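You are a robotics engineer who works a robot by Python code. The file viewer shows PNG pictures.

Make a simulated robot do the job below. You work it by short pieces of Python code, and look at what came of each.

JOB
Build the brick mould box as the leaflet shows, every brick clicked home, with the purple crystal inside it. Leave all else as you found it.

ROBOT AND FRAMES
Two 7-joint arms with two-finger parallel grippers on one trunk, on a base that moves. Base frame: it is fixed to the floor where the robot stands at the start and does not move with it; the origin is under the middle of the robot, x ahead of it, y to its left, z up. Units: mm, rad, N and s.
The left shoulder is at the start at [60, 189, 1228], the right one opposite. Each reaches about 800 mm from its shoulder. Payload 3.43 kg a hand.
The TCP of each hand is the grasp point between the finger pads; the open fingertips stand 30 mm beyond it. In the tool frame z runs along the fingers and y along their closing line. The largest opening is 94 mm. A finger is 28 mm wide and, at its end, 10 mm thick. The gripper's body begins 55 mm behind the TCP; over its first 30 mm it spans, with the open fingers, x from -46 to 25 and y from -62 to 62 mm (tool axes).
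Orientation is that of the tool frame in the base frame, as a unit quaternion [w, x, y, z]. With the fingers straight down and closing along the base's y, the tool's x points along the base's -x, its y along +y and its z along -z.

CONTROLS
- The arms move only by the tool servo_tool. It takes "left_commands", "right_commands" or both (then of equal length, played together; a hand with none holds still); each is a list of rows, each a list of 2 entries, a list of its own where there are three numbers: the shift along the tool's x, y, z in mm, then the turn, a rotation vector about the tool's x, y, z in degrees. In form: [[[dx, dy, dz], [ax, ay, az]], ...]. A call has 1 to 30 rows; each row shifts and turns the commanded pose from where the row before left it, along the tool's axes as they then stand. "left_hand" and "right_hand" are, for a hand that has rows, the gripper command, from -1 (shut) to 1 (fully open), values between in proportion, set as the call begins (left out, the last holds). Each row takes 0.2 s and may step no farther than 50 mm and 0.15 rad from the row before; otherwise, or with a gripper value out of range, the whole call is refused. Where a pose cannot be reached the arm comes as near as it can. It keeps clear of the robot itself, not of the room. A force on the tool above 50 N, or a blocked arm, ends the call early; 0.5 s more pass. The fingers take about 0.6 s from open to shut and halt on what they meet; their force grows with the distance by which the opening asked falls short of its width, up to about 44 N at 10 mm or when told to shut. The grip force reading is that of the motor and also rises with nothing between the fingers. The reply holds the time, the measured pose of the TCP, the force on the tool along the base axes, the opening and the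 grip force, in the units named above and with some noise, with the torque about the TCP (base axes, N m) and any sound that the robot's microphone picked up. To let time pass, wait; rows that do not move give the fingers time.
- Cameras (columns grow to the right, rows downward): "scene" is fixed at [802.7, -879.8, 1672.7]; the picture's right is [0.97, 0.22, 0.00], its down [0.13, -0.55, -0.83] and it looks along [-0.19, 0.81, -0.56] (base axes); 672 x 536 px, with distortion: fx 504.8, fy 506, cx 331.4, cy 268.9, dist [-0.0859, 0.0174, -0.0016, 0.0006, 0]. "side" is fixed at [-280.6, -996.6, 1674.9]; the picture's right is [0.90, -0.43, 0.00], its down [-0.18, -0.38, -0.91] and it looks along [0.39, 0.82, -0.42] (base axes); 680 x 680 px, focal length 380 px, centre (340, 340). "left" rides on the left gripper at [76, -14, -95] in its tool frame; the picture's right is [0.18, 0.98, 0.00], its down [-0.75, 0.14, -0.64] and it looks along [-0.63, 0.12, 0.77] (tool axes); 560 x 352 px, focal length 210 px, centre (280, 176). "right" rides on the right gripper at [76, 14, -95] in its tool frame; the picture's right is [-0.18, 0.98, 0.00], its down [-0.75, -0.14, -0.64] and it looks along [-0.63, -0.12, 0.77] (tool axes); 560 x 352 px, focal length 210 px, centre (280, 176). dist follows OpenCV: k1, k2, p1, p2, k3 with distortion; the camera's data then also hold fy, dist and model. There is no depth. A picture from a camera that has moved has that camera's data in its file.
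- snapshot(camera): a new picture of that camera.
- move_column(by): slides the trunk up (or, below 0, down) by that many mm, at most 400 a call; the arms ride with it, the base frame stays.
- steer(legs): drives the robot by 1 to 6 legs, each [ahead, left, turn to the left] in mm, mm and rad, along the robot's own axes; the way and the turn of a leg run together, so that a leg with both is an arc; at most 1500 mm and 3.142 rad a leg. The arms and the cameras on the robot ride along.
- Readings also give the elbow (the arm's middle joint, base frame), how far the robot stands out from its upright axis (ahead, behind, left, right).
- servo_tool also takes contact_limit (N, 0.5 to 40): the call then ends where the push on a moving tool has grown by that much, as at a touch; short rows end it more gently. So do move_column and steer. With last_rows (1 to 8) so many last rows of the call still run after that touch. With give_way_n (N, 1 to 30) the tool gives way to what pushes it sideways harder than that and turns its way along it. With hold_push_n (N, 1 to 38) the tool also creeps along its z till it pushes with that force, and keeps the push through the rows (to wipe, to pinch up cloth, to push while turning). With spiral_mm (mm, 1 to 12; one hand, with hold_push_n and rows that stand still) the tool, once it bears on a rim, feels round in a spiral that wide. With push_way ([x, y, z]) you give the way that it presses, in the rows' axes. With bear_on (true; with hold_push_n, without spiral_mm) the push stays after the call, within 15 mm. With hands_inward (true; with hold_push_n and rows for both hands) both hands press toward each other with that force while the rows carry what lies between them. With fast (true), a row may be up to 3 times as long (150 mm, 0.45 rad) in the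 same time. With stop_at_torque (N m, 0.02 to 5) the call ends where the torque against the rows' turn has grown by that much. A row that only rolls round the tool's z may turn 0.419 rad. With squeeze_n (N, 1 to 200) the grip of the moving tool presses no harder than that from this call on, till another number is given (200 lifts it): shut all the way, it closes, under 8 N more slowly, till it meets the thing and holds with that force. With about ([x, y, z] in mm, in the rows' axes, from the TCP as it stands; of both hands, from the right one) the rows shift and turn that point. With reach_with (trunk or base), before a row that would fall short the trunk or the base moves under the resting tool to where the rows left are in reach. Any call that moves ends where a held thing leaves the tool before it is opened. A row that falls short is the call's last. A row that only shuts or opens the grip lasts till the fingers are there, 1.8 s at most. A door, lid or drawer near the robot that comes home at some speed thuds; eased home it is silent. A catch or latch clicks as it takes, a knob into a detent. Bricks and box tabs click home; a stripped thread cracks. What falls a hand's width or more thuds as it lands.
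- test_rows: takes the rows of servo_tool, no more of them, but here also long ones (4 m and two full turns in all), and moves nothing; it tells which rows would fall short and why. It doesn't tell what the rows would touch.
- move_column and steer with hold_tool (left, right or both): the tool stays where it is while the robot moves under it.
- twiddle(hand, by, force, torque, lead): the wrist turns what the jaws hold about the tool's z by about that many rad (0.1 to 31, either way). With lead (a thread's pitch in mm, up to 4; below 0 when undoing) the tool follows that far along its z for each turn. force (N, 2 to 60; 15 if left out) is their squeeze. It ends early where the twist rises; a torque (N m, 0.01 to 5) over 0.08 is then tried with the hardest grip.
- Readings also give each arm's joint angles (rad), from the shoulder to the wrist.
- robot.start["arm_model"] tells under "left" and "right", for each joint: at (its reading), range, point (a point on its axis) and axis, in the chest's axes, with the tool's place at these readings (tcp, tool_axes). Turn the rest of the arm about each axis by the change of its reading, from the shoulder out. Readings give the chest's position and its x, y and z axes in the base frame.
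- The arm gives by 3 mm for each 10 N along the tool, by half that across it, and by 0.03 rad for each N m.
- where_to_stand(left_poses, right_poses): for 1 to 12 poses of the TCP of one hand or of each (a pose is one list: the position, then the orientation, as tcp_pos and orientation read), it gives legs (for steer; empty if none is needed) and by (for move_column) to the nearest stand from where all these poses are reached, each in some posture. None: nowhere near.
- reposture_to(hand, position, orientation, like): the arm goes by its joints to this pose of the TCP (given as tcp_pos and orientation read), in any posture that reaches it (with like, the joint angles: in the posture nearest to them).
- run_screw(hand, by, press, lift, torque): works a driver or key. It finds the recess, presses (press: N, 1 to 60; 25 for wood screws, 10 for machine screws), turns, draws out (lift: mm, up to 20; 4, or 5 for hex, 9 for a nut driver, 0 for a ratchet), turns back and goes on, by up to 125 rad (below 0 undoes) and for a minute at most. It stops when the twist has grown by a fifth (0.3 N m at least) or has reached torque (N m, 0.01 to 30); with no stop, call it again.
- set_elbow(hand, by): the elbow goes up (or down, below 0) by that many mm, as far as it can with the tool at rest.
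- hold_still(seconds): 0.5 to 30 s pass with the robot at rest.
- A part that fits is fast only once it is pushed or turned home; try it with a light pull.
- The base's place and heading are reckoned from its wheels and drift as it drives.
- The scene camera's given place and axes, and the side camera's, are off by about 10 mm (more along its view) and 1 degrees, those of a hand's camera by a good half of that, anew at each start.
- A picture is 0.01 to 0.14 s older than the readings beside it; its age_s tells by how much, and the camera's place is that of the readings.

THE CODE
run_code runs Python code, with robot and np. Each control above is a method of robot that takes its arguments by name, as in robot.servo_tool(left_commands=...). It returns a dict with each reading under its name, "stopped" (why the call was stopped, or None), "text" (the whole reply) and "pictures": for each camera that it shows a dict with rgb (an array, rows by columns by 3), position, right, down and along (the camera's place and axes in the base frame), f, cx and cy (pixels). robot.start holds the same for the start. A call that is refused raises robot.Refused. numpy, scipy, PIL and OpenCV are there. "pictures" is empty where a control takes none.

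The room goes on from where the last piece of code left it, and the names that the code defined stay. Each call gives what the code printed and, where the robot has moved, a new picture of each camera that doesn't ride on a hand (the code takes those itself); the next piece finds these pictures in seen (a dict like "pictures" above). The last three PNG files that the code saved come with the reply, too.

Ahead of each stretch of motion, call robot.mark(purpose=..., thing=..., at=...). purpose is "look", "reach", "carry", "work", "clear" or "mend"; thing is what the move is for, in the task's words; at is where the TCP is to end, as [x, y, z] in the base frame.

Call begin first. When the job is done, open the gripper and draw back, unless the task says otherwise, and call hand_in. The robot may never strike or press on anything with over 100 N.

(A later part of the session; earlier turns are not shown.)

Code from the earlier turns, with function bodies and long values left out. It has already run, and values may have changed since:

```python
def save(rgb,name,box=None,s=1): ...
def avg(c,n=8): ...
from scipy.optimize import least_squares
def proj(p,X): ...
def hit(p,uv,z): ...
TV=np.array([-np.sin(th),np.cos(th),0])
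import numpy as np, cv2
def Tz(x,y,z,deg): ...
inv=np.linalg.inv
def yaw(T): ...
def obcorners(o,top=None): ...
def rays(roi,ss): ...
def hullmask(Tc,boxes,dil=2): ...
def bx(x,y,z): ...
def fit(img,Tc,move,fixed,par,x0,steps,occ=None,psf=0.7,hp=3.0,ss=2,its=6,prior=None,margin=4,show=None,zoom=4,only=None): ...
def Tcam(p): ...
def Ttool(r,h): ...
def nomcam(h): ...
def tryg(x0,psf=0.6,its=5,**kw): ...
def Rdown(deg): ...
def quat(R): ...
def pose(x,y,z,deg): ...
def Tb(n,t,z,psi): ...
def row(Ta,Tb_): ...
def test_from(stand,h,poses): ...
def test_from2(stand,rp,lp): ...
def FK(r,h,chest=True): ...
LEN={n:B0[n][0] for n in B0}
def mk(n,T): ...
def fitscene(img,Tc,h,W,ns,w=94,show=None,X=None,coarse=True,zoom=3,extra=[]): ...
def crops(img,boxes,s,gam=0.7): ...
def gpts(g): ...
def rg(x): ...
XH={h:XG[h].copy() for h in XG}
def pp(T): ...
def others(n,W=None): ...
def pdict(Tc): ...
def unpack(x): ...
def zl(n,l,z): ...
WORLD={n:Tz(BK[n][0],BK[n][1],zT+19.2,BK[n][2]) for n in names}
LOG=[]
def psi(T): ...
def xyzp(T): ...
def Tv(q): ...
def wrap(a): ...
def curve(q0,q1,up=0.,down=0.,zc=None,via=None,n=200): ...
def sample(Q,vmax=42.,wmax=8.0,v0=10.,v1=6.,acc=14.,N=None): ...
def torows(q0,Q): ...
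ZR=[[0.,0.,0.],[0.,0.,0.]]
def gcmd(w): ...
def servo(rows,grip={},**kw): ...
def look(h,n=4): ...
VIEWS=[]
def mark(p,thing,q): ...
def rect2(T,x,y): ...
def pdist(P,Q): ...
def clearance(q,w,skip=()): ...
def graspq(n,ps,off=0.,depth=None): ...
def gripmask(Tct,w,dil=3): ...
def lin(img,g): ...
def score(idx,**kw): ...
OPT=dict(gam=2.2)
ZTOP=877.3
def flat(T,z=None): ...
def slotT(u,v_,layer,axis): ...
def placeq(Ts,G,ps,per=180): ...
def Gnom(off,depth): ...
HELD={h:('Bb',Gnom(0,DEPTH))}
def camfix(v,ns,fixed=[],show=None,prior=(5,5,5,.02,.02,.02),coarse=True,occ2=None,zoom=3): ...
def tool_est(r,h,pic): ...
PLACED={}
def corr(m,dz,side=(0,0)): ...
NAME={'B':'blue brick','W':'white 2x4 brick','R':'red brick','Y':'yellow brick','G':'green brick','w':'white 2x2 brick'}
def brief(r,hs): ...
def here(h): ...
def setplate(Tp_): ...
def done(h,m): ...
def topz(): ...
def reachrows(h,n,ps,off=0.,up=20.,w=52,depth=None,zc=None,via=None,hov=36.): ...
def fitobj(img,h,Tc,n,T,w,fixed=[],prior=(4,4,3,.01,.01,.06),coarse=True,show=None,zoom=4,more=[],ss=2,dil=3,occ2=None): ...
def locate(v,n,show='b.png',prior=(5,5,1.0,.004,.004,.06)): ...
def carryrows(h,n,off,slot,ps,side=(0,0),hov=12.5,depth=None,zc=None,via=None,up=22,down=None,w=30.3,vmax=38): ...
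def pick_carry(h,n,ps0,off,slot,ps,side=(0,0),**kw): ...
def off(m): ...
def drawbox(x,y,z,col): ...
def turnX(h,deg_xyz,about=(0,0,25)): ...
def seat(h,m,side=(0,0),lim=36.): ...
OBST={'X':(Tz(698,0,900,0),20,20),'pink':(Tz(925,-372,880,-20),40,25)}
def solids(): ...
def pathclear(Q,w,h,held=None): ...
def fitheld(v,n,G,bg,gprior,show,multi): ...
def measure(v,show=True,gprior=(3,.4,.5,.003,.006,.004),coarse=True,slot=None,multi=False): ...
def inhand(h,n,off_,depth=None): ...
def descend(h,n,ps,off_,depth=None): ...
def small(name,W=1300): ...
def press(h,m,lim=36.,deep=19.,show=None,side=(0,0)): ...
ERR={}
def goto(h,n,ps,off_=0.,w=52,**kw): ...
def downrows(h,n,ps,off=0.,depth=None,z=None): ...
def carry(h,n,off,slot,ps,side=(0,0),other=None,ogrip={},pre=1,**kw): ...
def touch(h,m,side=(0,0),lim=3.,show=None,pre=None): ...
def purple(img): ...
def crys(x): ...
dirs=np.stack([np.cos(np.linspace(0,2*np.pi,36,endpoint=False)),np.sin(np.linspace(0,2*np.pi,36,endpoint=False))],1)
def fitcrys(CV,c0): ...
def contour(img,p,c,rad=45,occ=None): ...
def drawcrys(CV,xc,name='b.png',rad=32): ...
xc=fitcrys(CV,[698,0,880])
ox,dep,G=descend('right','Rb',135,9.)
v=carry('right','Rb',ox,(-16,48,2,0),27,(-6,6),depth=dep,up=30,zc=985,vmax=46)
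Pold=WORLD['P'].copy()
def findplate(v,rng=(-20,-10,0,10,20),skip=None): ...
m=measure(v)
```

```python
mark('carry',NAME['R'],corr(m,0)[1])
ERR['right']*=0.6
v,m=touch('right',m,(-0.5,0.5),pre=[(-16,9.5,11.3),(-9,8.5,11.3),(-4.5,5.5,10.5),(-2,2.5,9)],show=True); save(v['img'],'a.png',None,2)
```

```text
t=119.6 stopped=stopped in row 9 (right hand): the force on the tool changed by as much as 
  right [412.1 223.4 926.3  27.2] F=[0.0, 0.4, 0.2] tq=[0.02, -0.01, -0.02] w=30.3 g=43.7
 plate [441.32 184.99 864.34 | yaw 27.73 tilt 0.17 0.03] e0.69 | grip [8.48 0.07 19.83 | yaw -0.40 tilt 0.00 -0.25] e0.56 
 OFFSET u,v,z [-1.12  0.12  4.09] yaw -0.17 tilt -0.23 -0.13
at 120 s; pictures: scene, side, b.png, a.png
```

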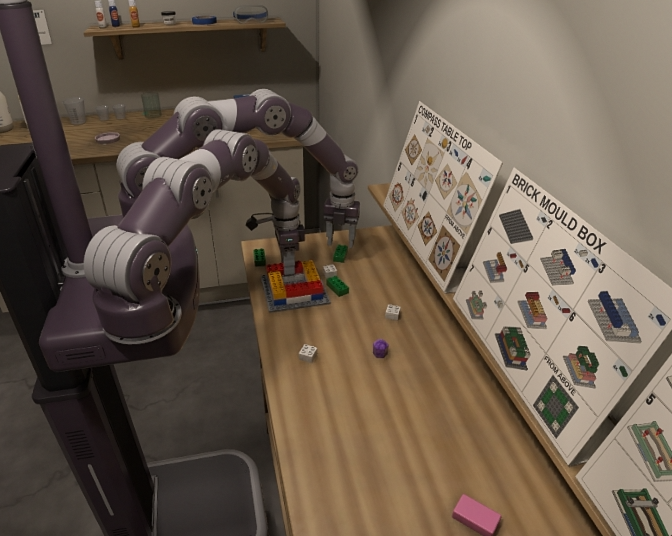

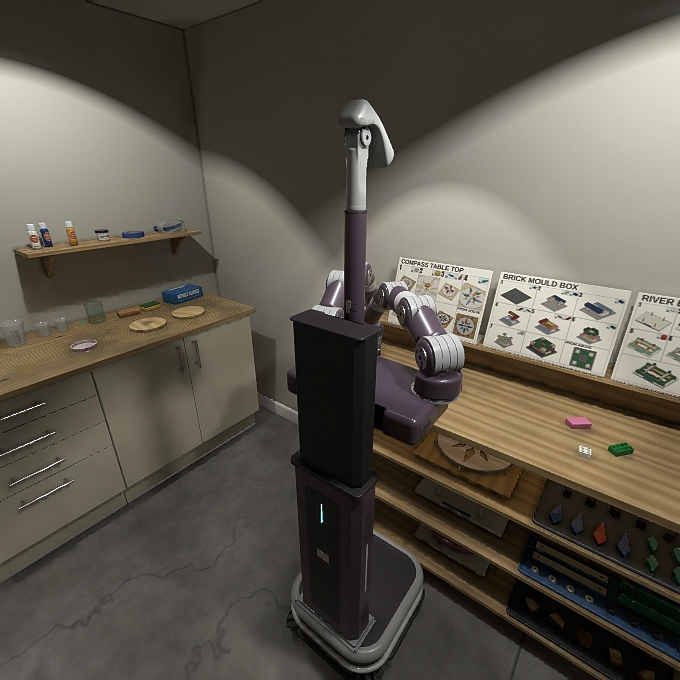

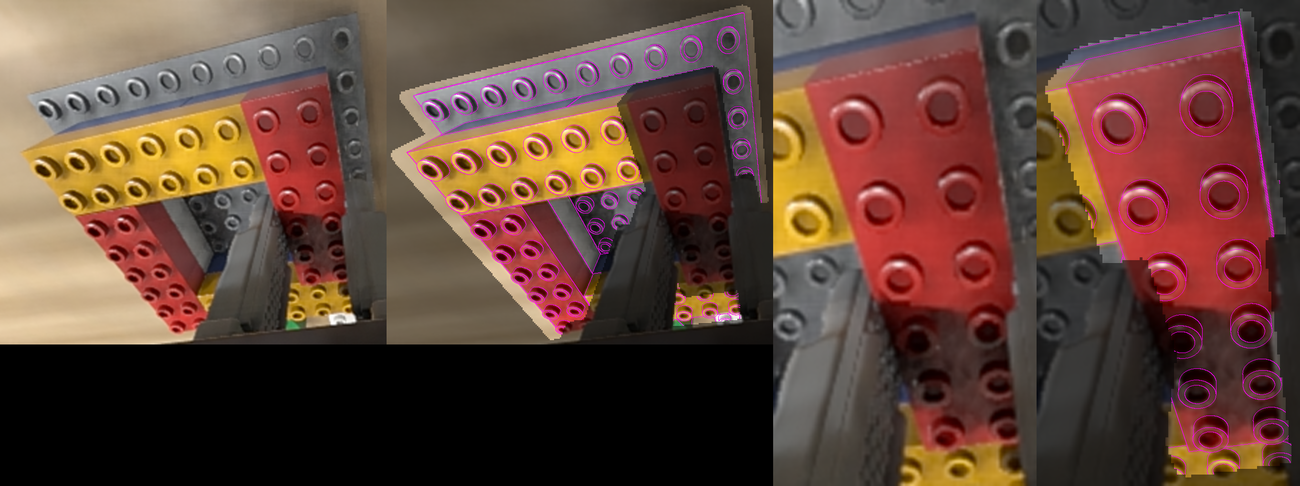

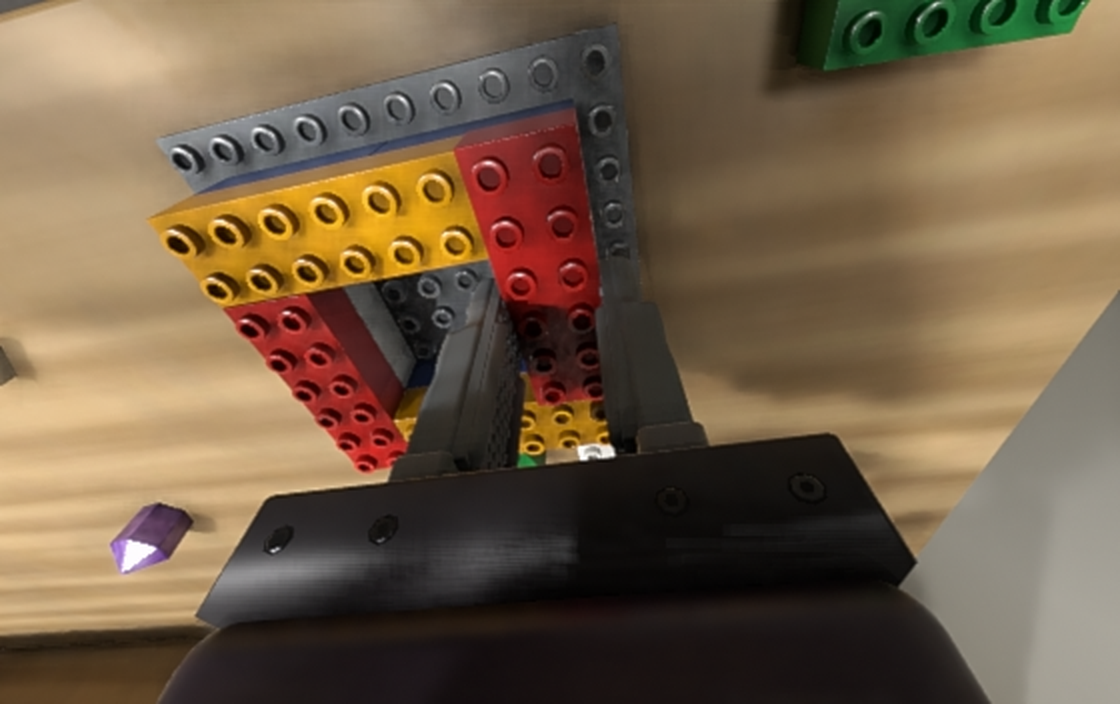

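```python
v,m,ok=press('right',m,lim=38.); save(v['img'],'a.png',None,2)
def checkbricks(v,Tp_,ns,extra=[]):
    for n in ns:
        T=Tp_@PLACED[n]; bg=[mk('P',Tp_)]+[mk(k,Tp_@PLACED[k]) for k in PLACED if k!=n]+extra
        f=fitobj(v['img'],v['h'],v['Tc'],n,T,v['w'],fixed=bg,prior=(.15,.15,3,.02,.02,.002),coarse=False)
        if f: print('  ',n,pp(inv(T)@f['T']),'e%.2f n%d'%(f['elog'],f['n']))
checkbricks(v,m['P'],['Yb','Ra'],[mk('Rb',m['B'])])
```

```text
t=122.7 stopped=stopped in row 12 (right hand): the force on the tool changed by as much as
  right [413.7 227.4 922.1  27.3] F=[-0.5, 1.8, 1.3] tq=[0.09, -0.06, 0.01] w=30.3 g=44.1
  > heard: click
 plate [442.64 188.01 864.09 | yaw 27.57 tilt 0.22 -0.03] e0.70 | grip [8.46 0.03 19.85 | yaw -0.36 tilt -0.02 -0.21] e0.57 
 OFFSET u,v,z [ 0.03 -0.03 -0.05] yaw 0.05 tilt -0.16 0.07
CLICK
   Yb [0.02 -0.05 0.02 | yaw 0.04 tilt -0.11 -0.46] e0.71 n13121
   Ra [0.18 -0.20 -0.17 | yaw 0.16 tilt -0.09 0.16] e0.80 n7048
at 123 s; pictures: scene, side, a.png
```

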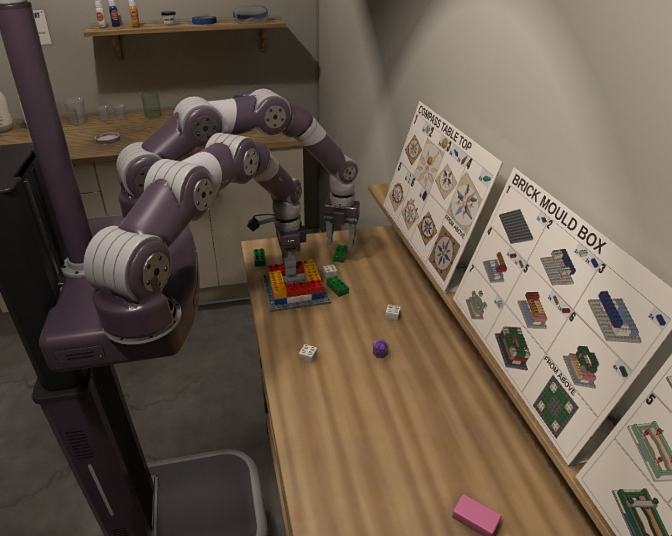

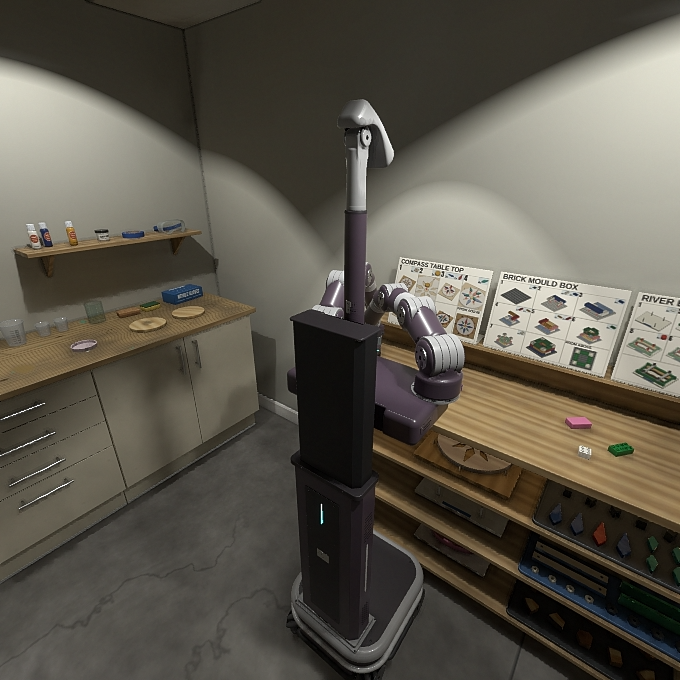

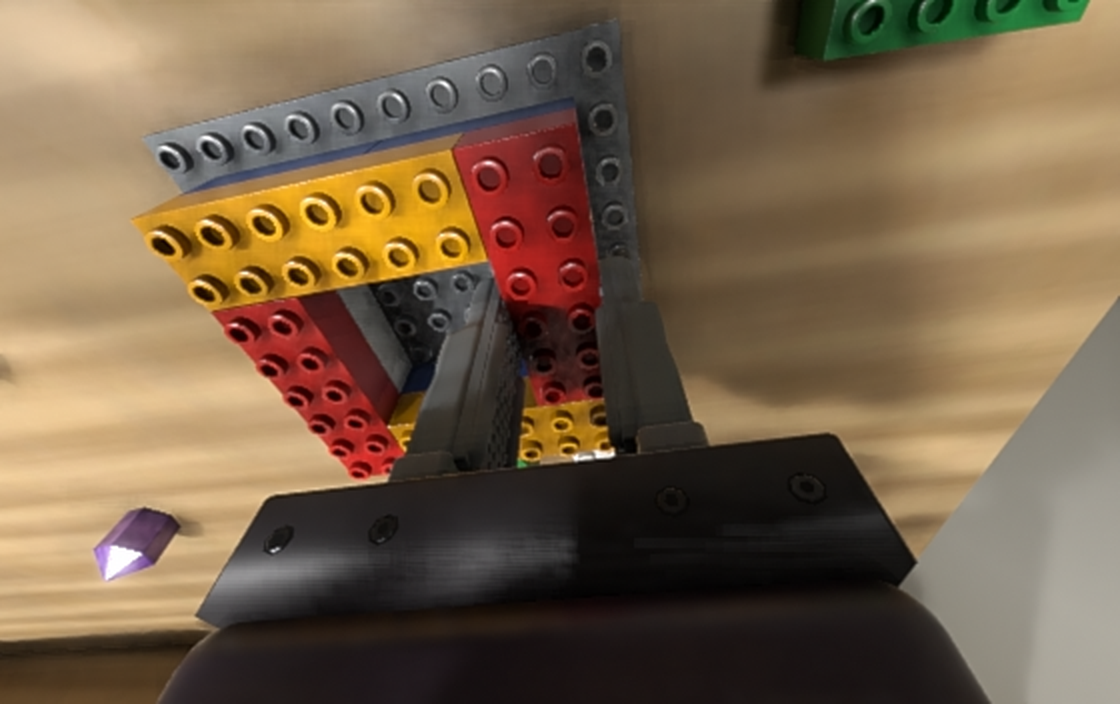

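```python
done('right',m)
PR=rect2(WORLD['P'],(-80,80),(-80,80))
for n in ['Gc','wa','Gb','Ga']: print(n,round(pdist(PR,rect2(WORLD[n],(-LEN[n]*8,LEN[n]*8),(-16,16))),1))
h='right'; ZB=ZTOP-19.2
qx=np.array([xc[0],xc[1],ZB+18.5+30,xc[2]]); q0=here(h); qh=qx+[0,0,38,0]
Q=sample(curve(q0,qh,28,0,zc=975),v1=4,acc=12); print(pathclear(Q,40,h))
mark('reach','purple crystal',qx)
r=servo({h:[ZR]+torows(q0,Q)},{h:gcmd(40)})
v=look(h); ERR[h]=xyzp(v['tool'])-Q[-1]; print(ERR[h]); save(v['img'],'a.png',None,2); vX=v
```

```text
Gc 3.4
wa 7.9
Gb 50.0
Ga 50.6
[33, 44, 20, 26, 29, 30, 99, 99, 99, 27, 22, 15, 11]
t=126.8 stopped=
  right [698.4  -3.5 944.5   5. ] F=[0.2, -0.3, 0.7] tq=[0.01, -0.01, -0.02] w=40.1 g=0.0
[-3.261 -1.479  0.179 -0.116]
at 127 s; pictures: scene, side, a.png
```

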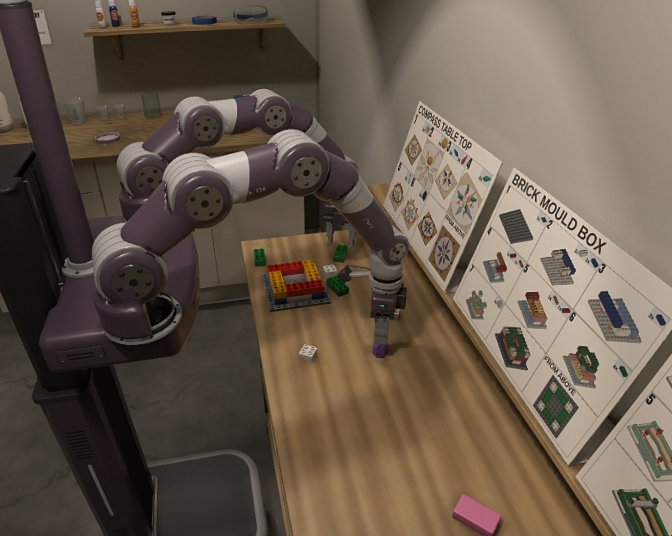

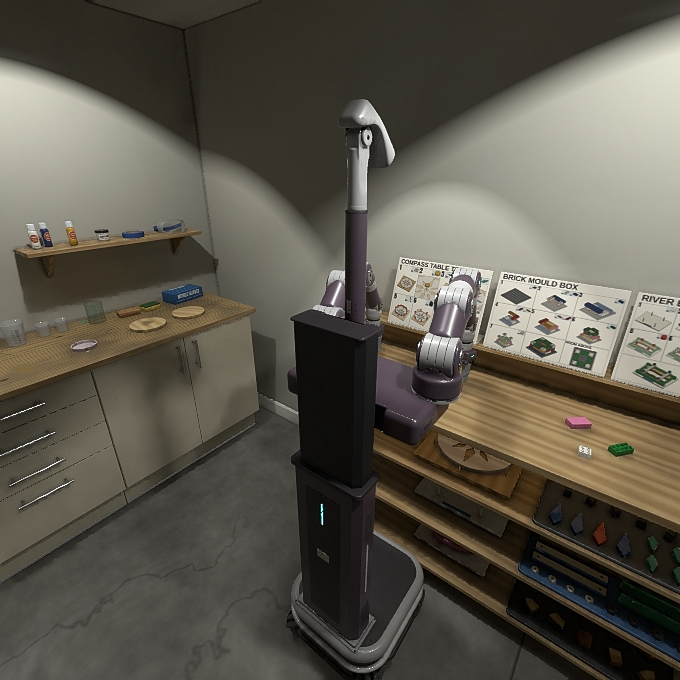

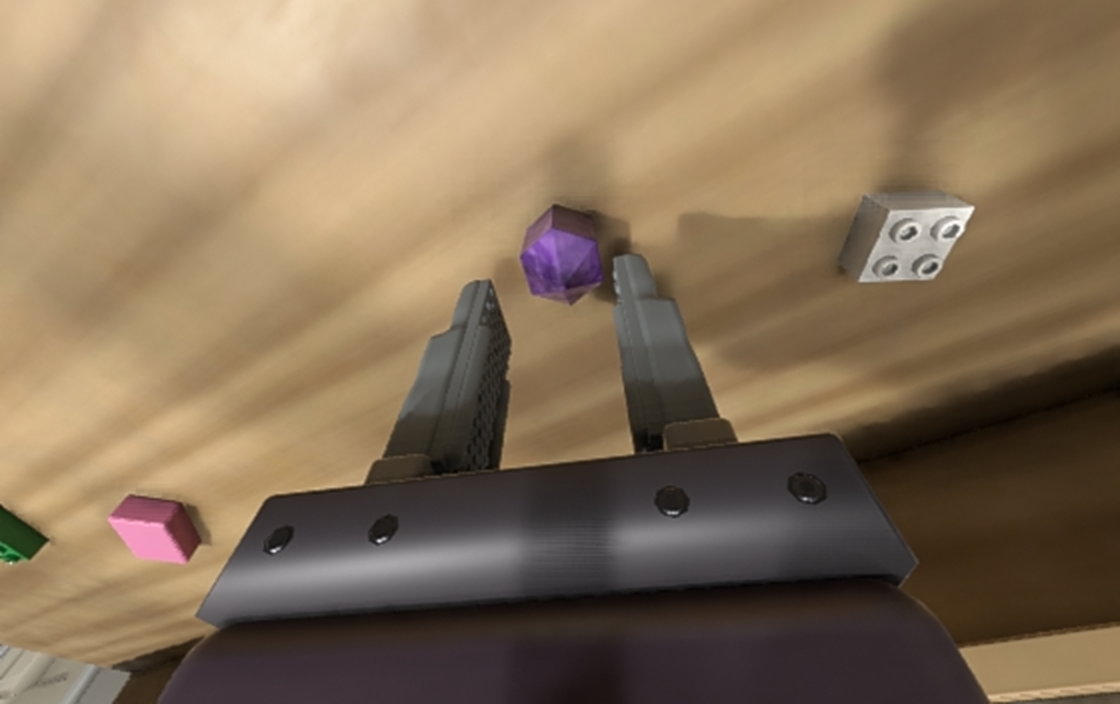

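```python
p=pdict(v['Tc']); sup=(contour(v['img'],p,[xc[0],xc[1],880],occ=gripmask(XH[h],v['w'],1))@dirs.T).max(0)
s=least_squares(lambda x:np.r_[(proj(p,crys(np.r_[x[:5],xc[5:7]]))@dirs.T).max(0)-sup,(x[3:5]-xc[3:5])*2],xc[:5]); print(s.x,np.sqrt((s.fun**2).mean()))
xk=np.r_[s.x,xc[5:7]]; drawcrys([(v['img'],p)],np.r_[xk,0,0],rad=40)
locate(v,'wb',show=None)
```

```text
[699.848  -2.028   5.778  15.005  18.287] 0.5854582192838146
wb [709.57 145.52 877.30 | yaw -2.49 tilt 0.00 0.00] -> [709.29 141.63 876.69 | yaw -2.84 tilt -0.11 0.17] e0.85 
   log [708.90 140.99 877.49 | yaw -2.77 tilt -0.21 0.41] e0.83
at 127 s; pictures: b.png
```

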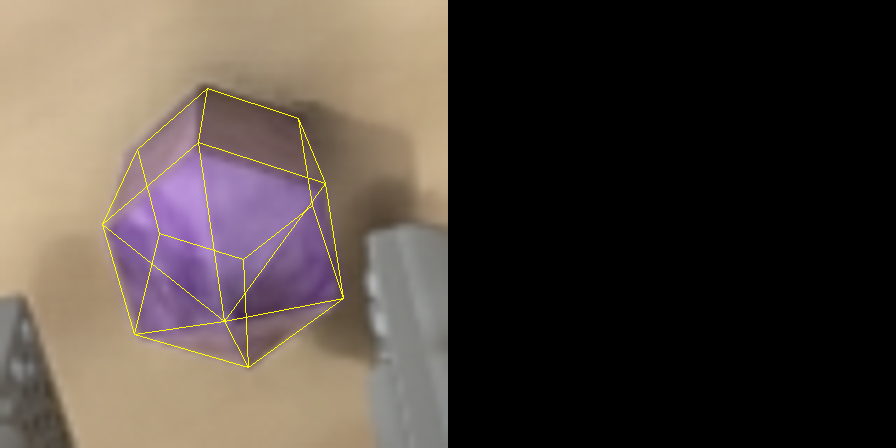

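```python
qx=np.array([xk[0],xk[1],ZB+18.5+30,xk[2]]); q0=xyzp(v['tool']); e=ERR.pop(h)*[.5,.5,.3,0]
r=servo({h:torows(q0,sample(curve(q0,qx+e,0,22),vmax=14,v0=5,v1=3,acc=5))},{h:gcmd(48)})
q1=here(h); print(qx,q1)
if not r['stopped']:
    del OBST['X']; P=WORLD['P']; dz=q1[2]-ZB
    qp=np.array([P[0,3],P[1,3],864.3+4.4+dz,yaw(P)]); qh=qp.copy(); qh[2]=864.3+38.4+4.4+7+30
    Q=sample(curve(q1,qh,40,14,zc=995),vmax=38,v1=3,acc=10); print(qp,Q.round(0))
    mark('carry','purple crystal',qp)
    r=servo({h:[ZR]+torows(q1,Q)},{h:-1},squeeze_n=20.)
    v=look(h); ERR[h]=xyzp(v['tool'])-Q[-1]; print(ERR[h]); save(v['img'],'a.png',None,2)
```

```text
t=128.2 stopped=
  right [698.1  -4.5 905.6   5.5] F=[0.0, -0.1, -0.6] tq=[-0.02, -0.02, 0.03] w=48.4 g=0.2
[699.848  -2.028 906.6     5.778] [698.489  -3.52  905.858   5.584]
[442.639 188.01  916.458  27.57 ] [[698.  -4. 916.   6.]
 [698.  -4. 935.   6.]
 [690.   3. 960.   6.]
 [662.  24. 973.   9.]
 [632.  46. 979.  11.]
 [602.  68. 983.  14.]
 [572.  91. 984.  16.]
 [543. 113. 984.  19.]
 [513. 136. 983.  22.]
 [483. 158. 979.  24.]
 [457. 177. 972.  26.]
 [443. 188. 960.  28.]
 [443. 188. 947.  28.]
 [443. 188. 944.  28.]]
t=132.5 stopped=
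  right [442.4 187.2 943.2  27.9] F=[0.2, 0.2, -0.9] tq=[0.01, -0.01, -0.01] w=34.7 g=16.6
[-0.784 -0.085 -0.47   0.286]
at 133 s; pictures: scene, side, a.png
```

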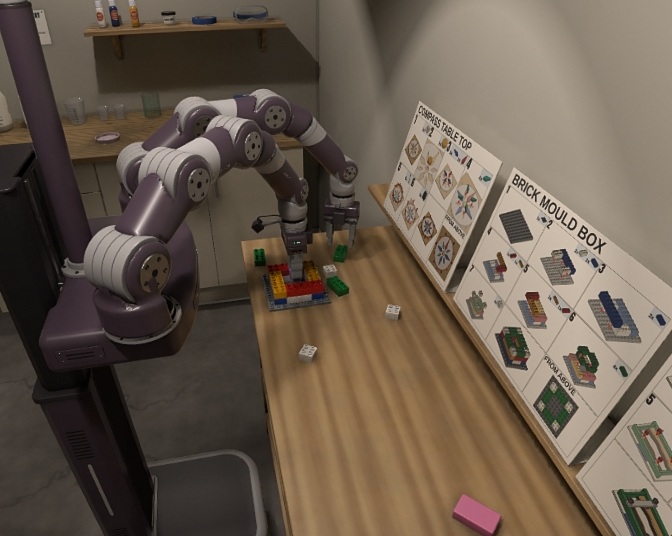

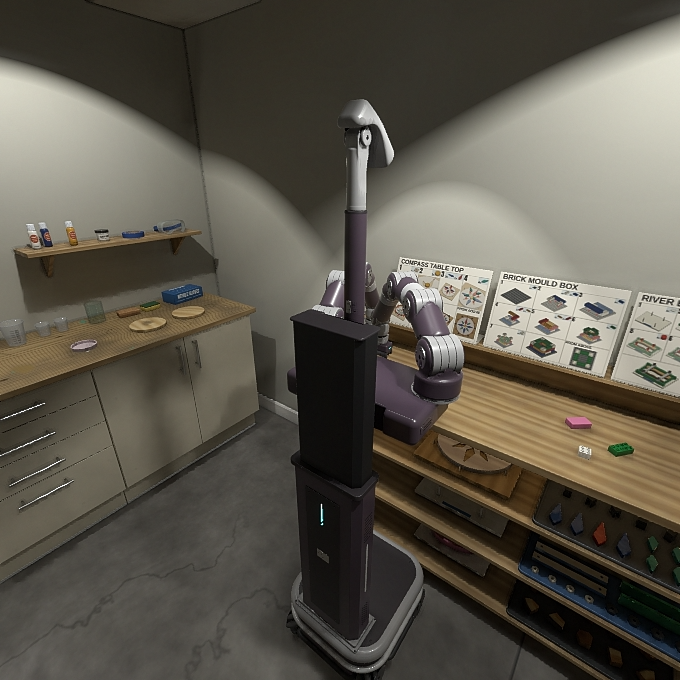

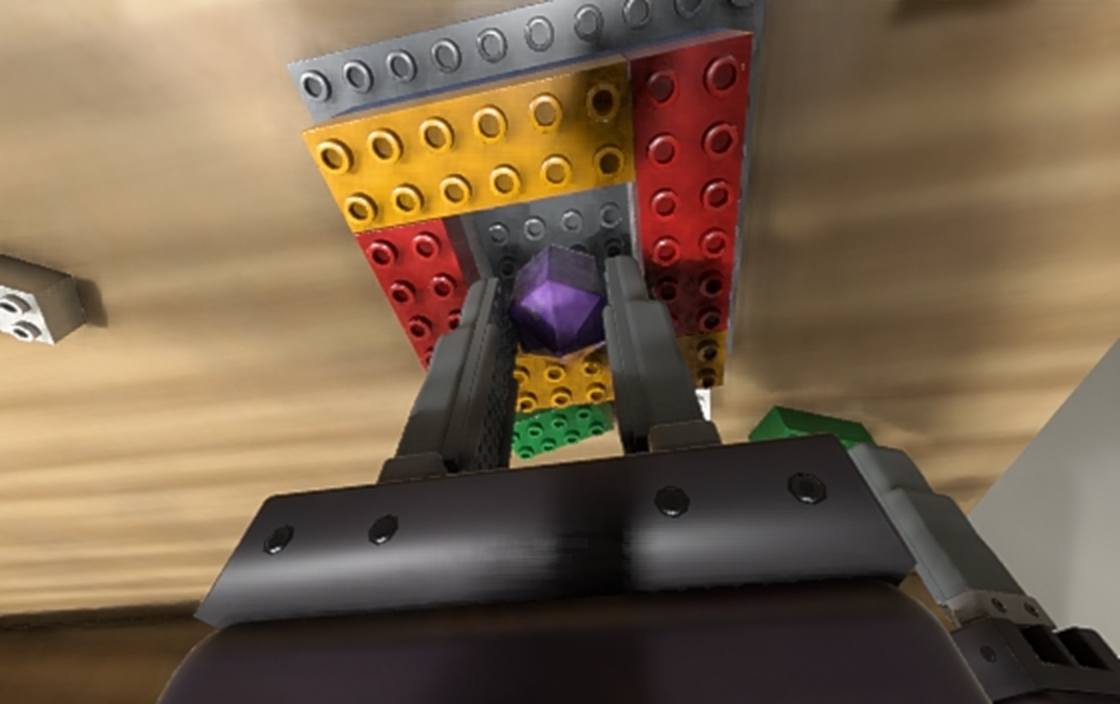

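```python
def fitbox(v,occ=None,show='b.png',coarse=True):
    f=fitobj(v['img'],v['h'],v['Tc'],'P',WORLD['P'],v['w'],fixed=[mk(k,WORLD[k]) for k in WORLD if k!='P' and k not in PLACED and np.linalg.norm(WORLD[k][:2,3]-WORLD['P'][:2,3])<200],
             prior=(5,5,3,.01,.01,.02),more=[(k,PLACED[k]) for k in PLACED],occ2=occ,show=show,zoom=3,coarse=coarse)
    if show: small(show)
    print(' plate',pp(f['T']),'e%.2f'%f['elog'],' tcp in plate',(inv(f['T'])@v['tool'])[:3,3].round(2),'psi %.2f'%(psi(v['tool'])-yaw(f['T']))); return f['T']
occX=hullmask(XH[h],[bx((-20,20),(-18,18),(2,49))],2)
Tp_=fitbox(v,occX); setplate(Tp_)
sup=(contour(v['img'],pdict(v['Tc']),v['tool'][:3,3]-[0,0,25],occ=gripmask(XH[h],v['w'],0))@dirs.T).max(0)
tt=v['tool'][:3,3]
s=least_squares(lambda x:np.r_[(proj(pdict(v['Tc']),crys(np.r_[x[:3],xk[3:]])+[0,0,x[3]])@dirs.T).max(0)-sup,(x[3]-(tt[2]-dz-ZB))*1.],[tt[0],tt[1],27.5,tt[2]-dz-ZB]); print(s.x,(inv(Tp_)@[s.x[0],s.x[1],ZB+s.x[3],1]))
```

```text
plate [441.69 186.65 864.19 | yaw 27.53 tilt 0.21 -0.02] e0.61  tcp in plate [ 0.45  1.02 79.44] psi 0.33
[436.945 190.308  30.35   50.4  ] [-2.675  5.413 44.302  1.   ]
at 133 s; pictures: b.png
```

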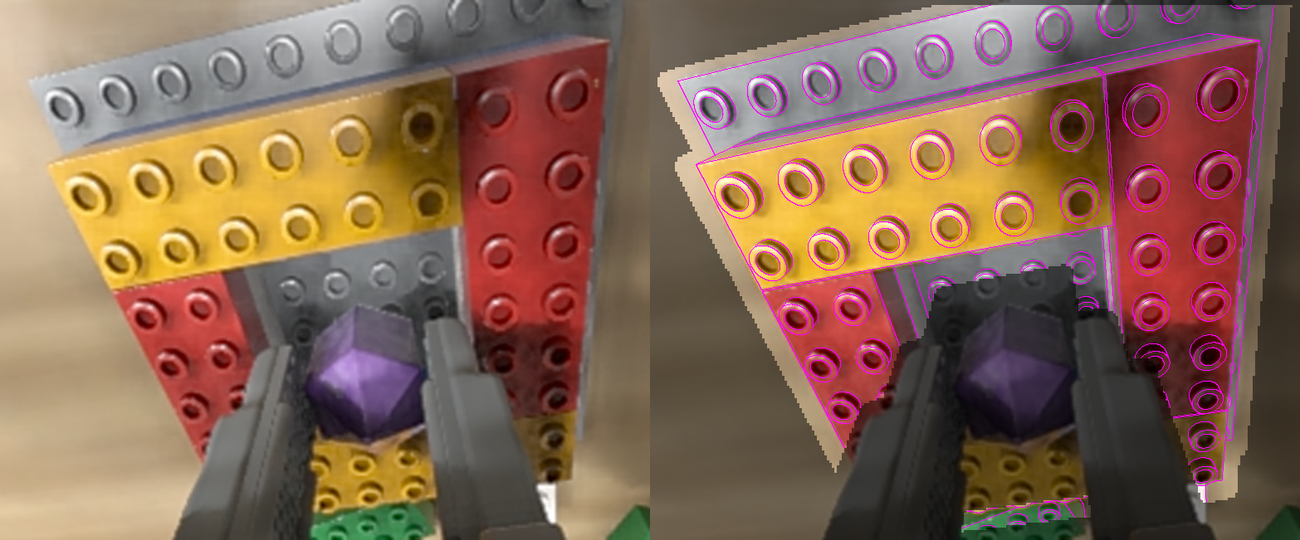

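```python
ap=hit(pdict(v['Tc']),[[561/2,320/2]],v['tool'][2,3]-(dz-45))[0]; print('apex in tool',(inv(v['tool'])@np.r_[ap,1])[:3])
q0=xyzp(v['tool']); e=ERR.pop(h)*[.5,.5,0,0]
qa=np.r_[(Tp_@[0,0,72,1])[:3],yaw(Tp_)]+e; qa[:2]=Tp_[:2,3]+e[:2]; qb=qa.copy(); qb[2]=Tp_[2,3]+dz-2
Q=[qa]+[qa+(qb-qa)*k/7 for k in range(1,8)]
r=servo({h:torows(q0,Q)},contact_limit=2.5)
v=look(h); Tp_=fitbox(v,occX,show=None); save(v['img'],'a.png',None,2); print('base above plate',(inv(Tp_)@v['tool'])[2,3]-dz)
```

```text
apex in tool [11.133  3.389  2.729]
t=134.7 stopped=stopped in row 8 (right hand): the force on the tool changed by as much as 
  right [441.2 186.1 916.4  27.4] F=[-0.5, 0.0, 0.5] tq=[0.04, 0.01, -0.04] w=34.7 g=16.8
 plate [442.14 186.72 863.95 | yaw 27.55 tilt 0.21 -0.03] e0.64  tcp in plate [-1.07 -0.59 52.81] psi -0.14
base above plate 5.05294013202581
at 135 s; pictures: scene, side, a.png
```

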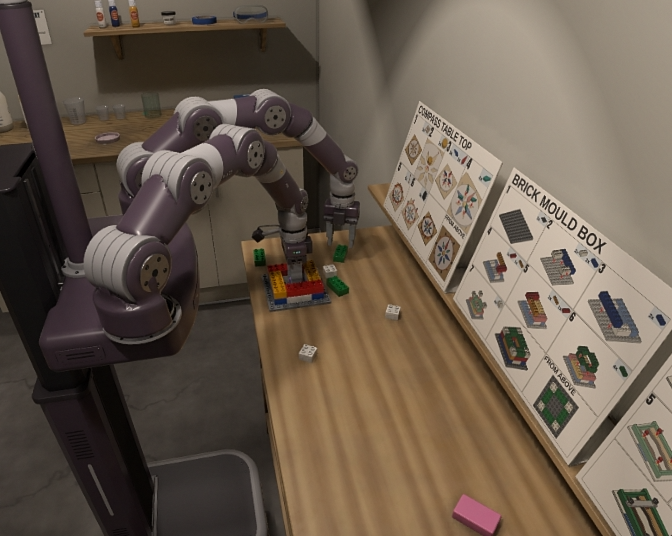

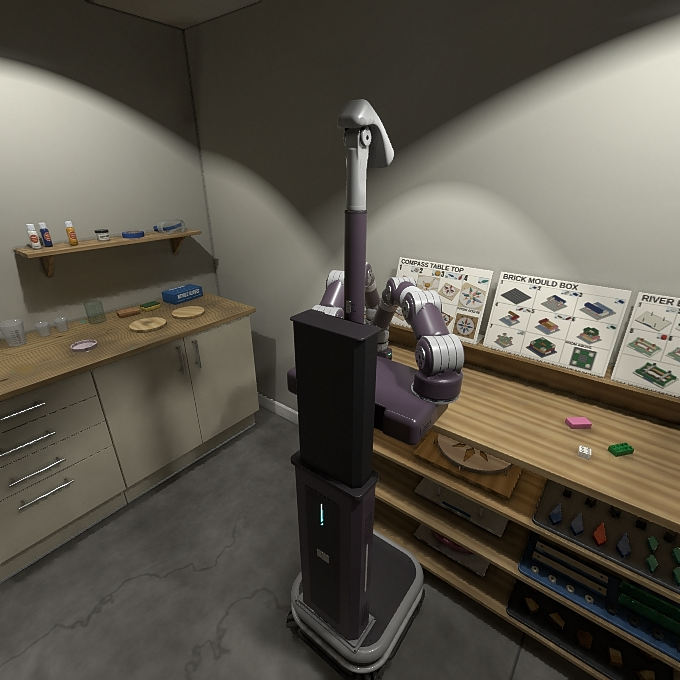

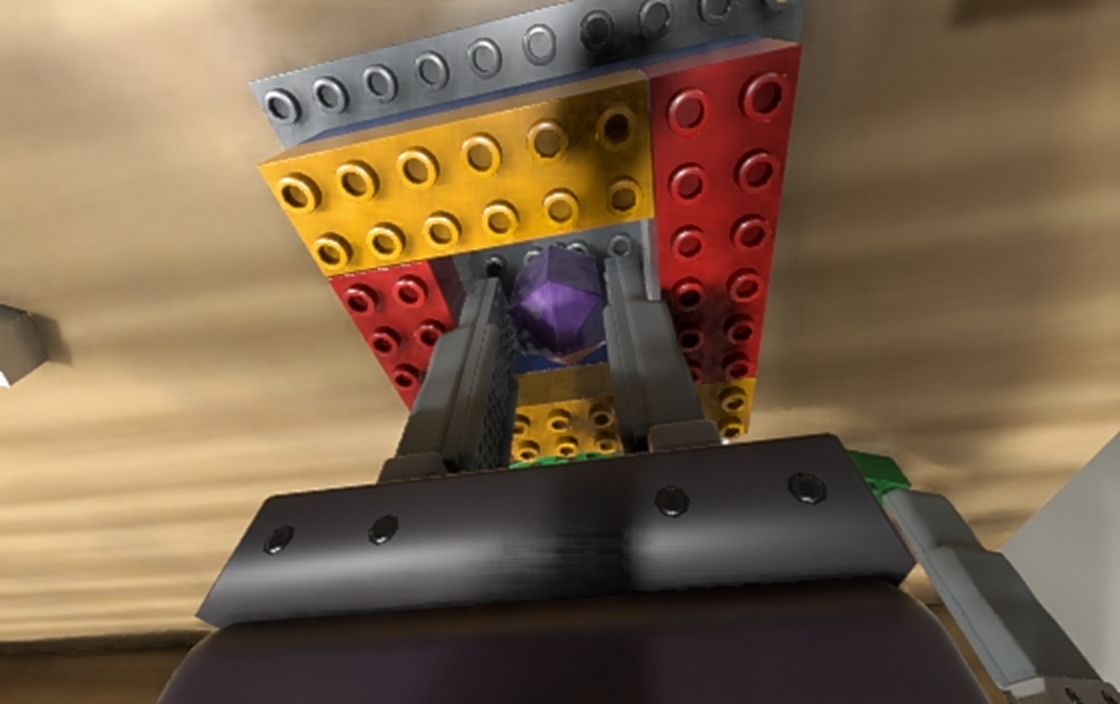

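```python
setplate(Tp_); OBST['X']=(WORLD['P']@Tz(0,0,45,0),16,16)
WORLD['Gd']=Tz(914.5,-506,ZTOP,-11.5)
vL=look('left'); locate(vL,'Gb',show=None); ERR.pop('left',None)
qL,rl=downrows('left','Gb',-88,0.); print(clearance(qL,52,['Gb']))
SIDE=105.
qg=graspq('Gd',-11,-8.); qpark=qg+np.r_[SIDE*TV[:2],42,0]; q0=here('right')
Q=sample(curve(q0,qpark,42,0,zc=990),v0=6,v1=4,acc=10,vmax=46); print(Q.round(0)[:6],len(Q),pathclear(Q,39,'right'))
rr=[ZR]+torows(q0,Q)
print(robot.test_rows(right_commands=rr)['text'])
```

```text
Gb [521.50 378.61 877.30 | yaw -87.70 tilt 0.00 0.00] -> [522.71 376.81 875.81 | yaw -87.77 tilt -0.07 0.10] e0.40 
   log [522.47 376.98 876.80 | yaw -87.96 tilt -0.45 -0.19] e0.65
[]
[[442. 186. 923.  27.]
 [442. 186. 938.  27.]
 [443. 183. 962.  27.]
 [463. 155. 970.  25.]
 [488. 119. 974.  23.]
 [514.  82. 977.  21.]] 22 [-15, -7, 6, 22, 35, 76, 99, 99, 99, 99, 99, 99, 99, 99, 99, 99, 99, 99, 99, 99, 99, 99]
every row is in reach
at 135 s; pictures: scene, side
```

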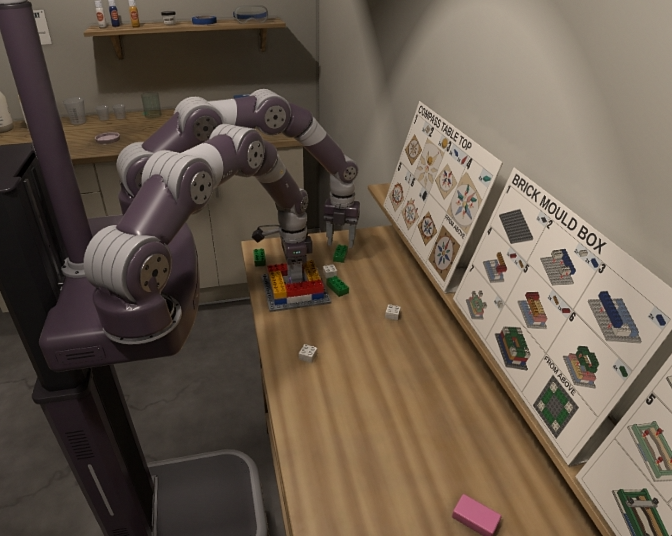

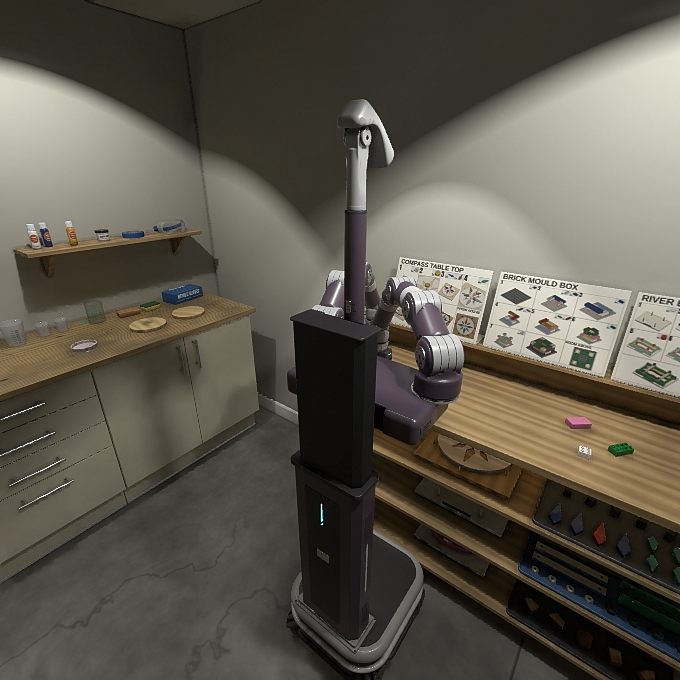

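```python
mark('clear','purple crystal',qpark)
r=servo({'right':rr,'left':[ZR]*(len(rr)-len(rl))+rl},{'right':gcmd(39)},squeeze_n=200.)
ox,dep,G=inhand('left','Gb',0.)
v=look('left'); save(v['img'],'a.png',None,2)
S3=avg('scene',6)['rgb']; save(S3,'b.png',(245,235,365,325),9)
```

```text
t=140.6 stopped=
  right [ 858.9 -411.   940.7  -11.5] F=[-0.3, -0.3, 0.4] tq=[0.0, -0.03, 0.01] w=38.9 g=0.0
  left [522.9 375.5 896.1 -87.6] F=[-0.5, 0.1, 0.1] tq=[-0.02, 0.01, -0.01] w=51.4 g=0.1
 in hand [0.16 0.33 20.21 | yaw 0.04 tilt 0.02 -0.59] e0.54
at 141 s; pictures: scene, side, c.png, a.png, b.png
```

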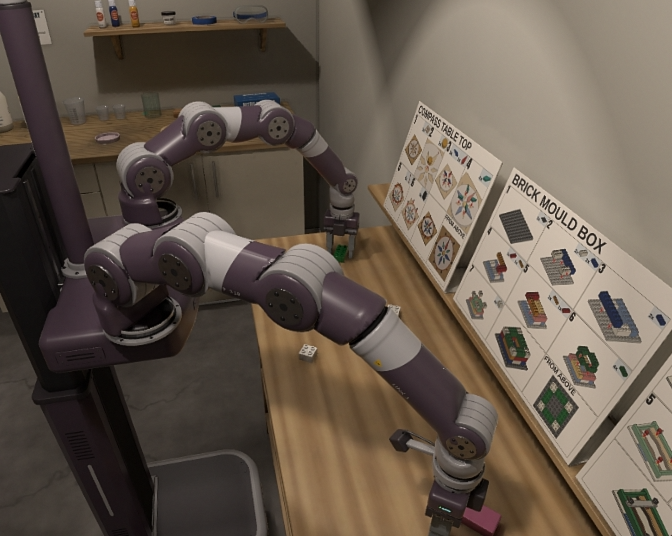

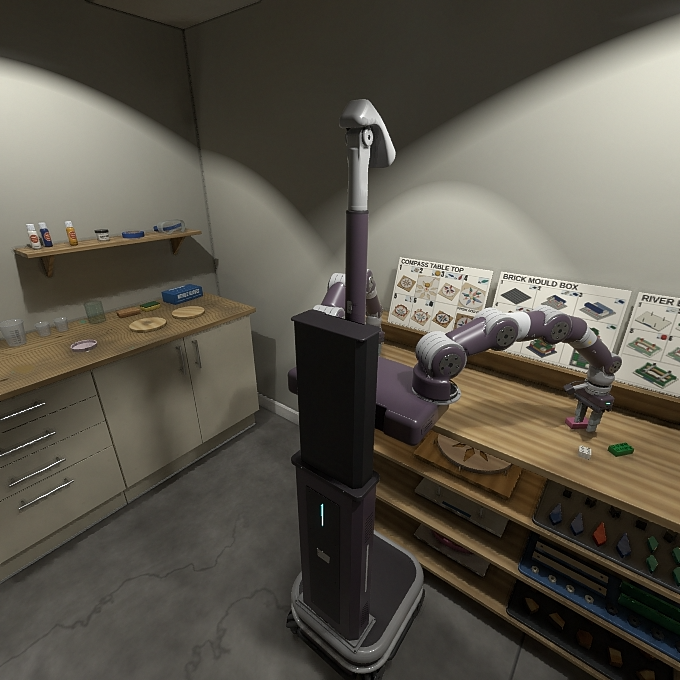

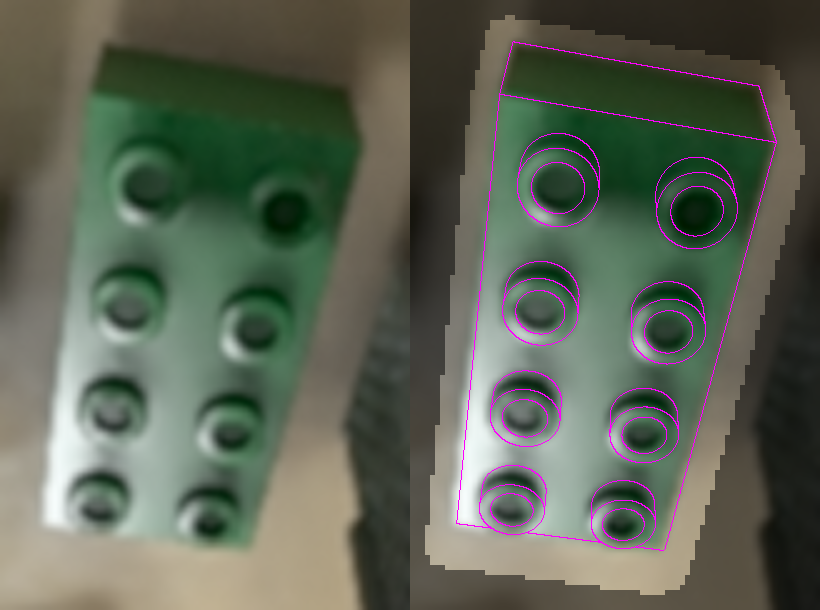

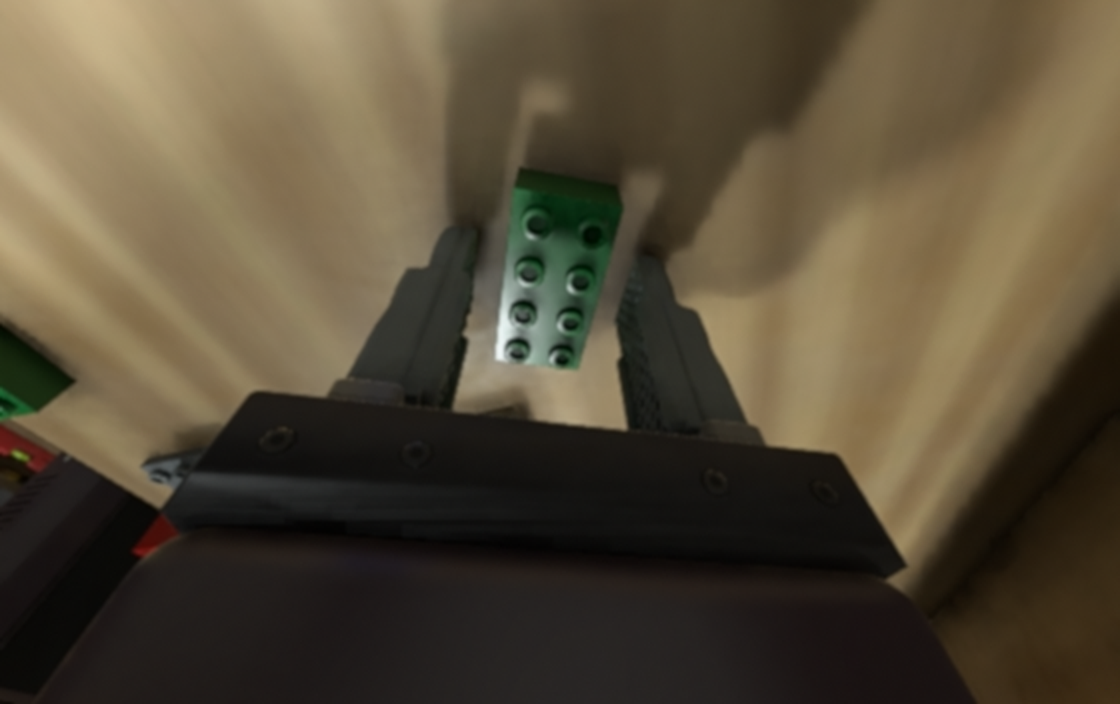

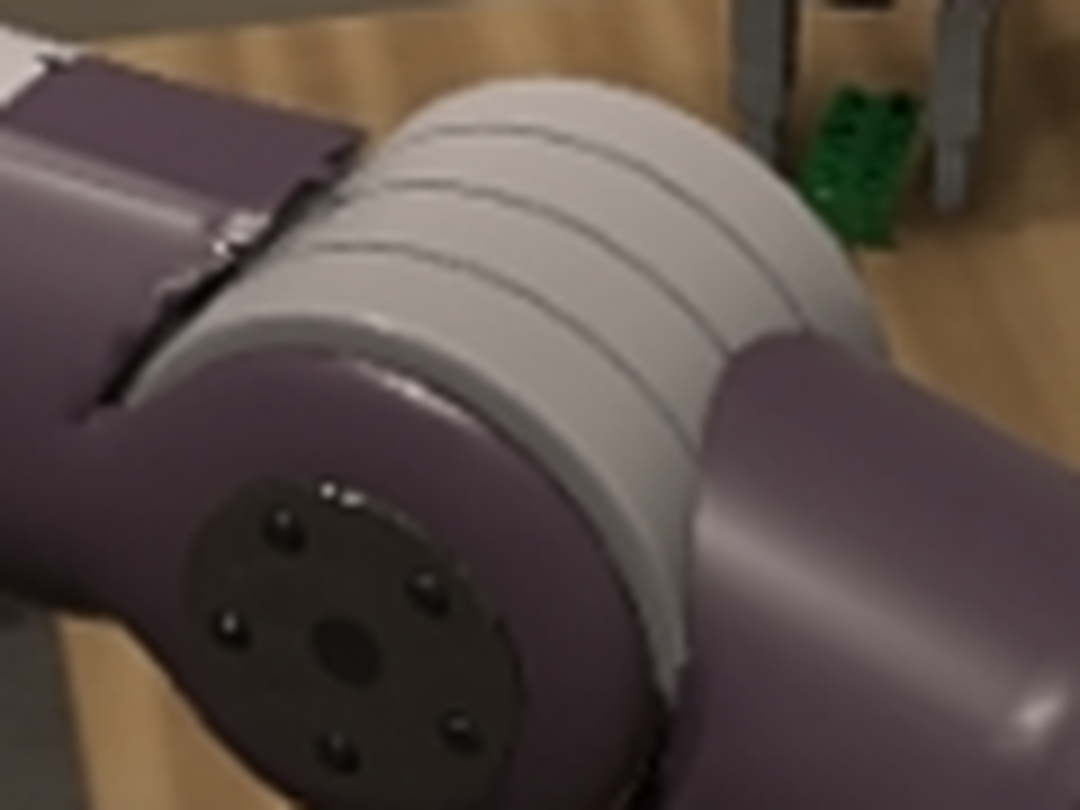

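```python
v=carry('left','Gb',ox,(48,0,3,90),-63,depth=dep,up=44,zc=985)
m=measure(v,multi=True); small('b.png')
```

```text
Gb place [484.8 208.8 942.3 -62.4] 10 rows; path clear [99, 99, 99, 99, 52, 31, 28, 22, 11, 8]
t=143.7 stopped=
  left [485.5 209.9 955.8 -62.8] F=[-0.5, 0.9, 0.3] tq=[0.0, 0.02, -0.02] w=30.5 g=43.7
  err [ 0.   1.2  0.6 -0.3]
    try 0 [0.31 -0.11 20.01 | yaw 0.57 tilt 0.05 0.09] 0.53 0.35
    try -2.5 [0.31 -0.10 20.01 | yaw 0.56 tilt 0.05 0.09] 0.45 0.35
    try 2.5 [0.49 -0.14 19.62 | yaw 0.54 tilt 0.22 0.09] 0.34 0.33
 plate [441.89 185.61 864.30 | yaw 27.21 tilt -0.25 0.13] e0.60 | grip [0.31 -0.11 20.01 | yaw 0.57 tilt 0.05 0.09] e0.53 
 OFFSET u,v,z [ 1.18  2.51 13.27] yaw -0.52 tilt -0.11 -0.75
at 144 s; pictures: scene, side, a.png, b.png
```

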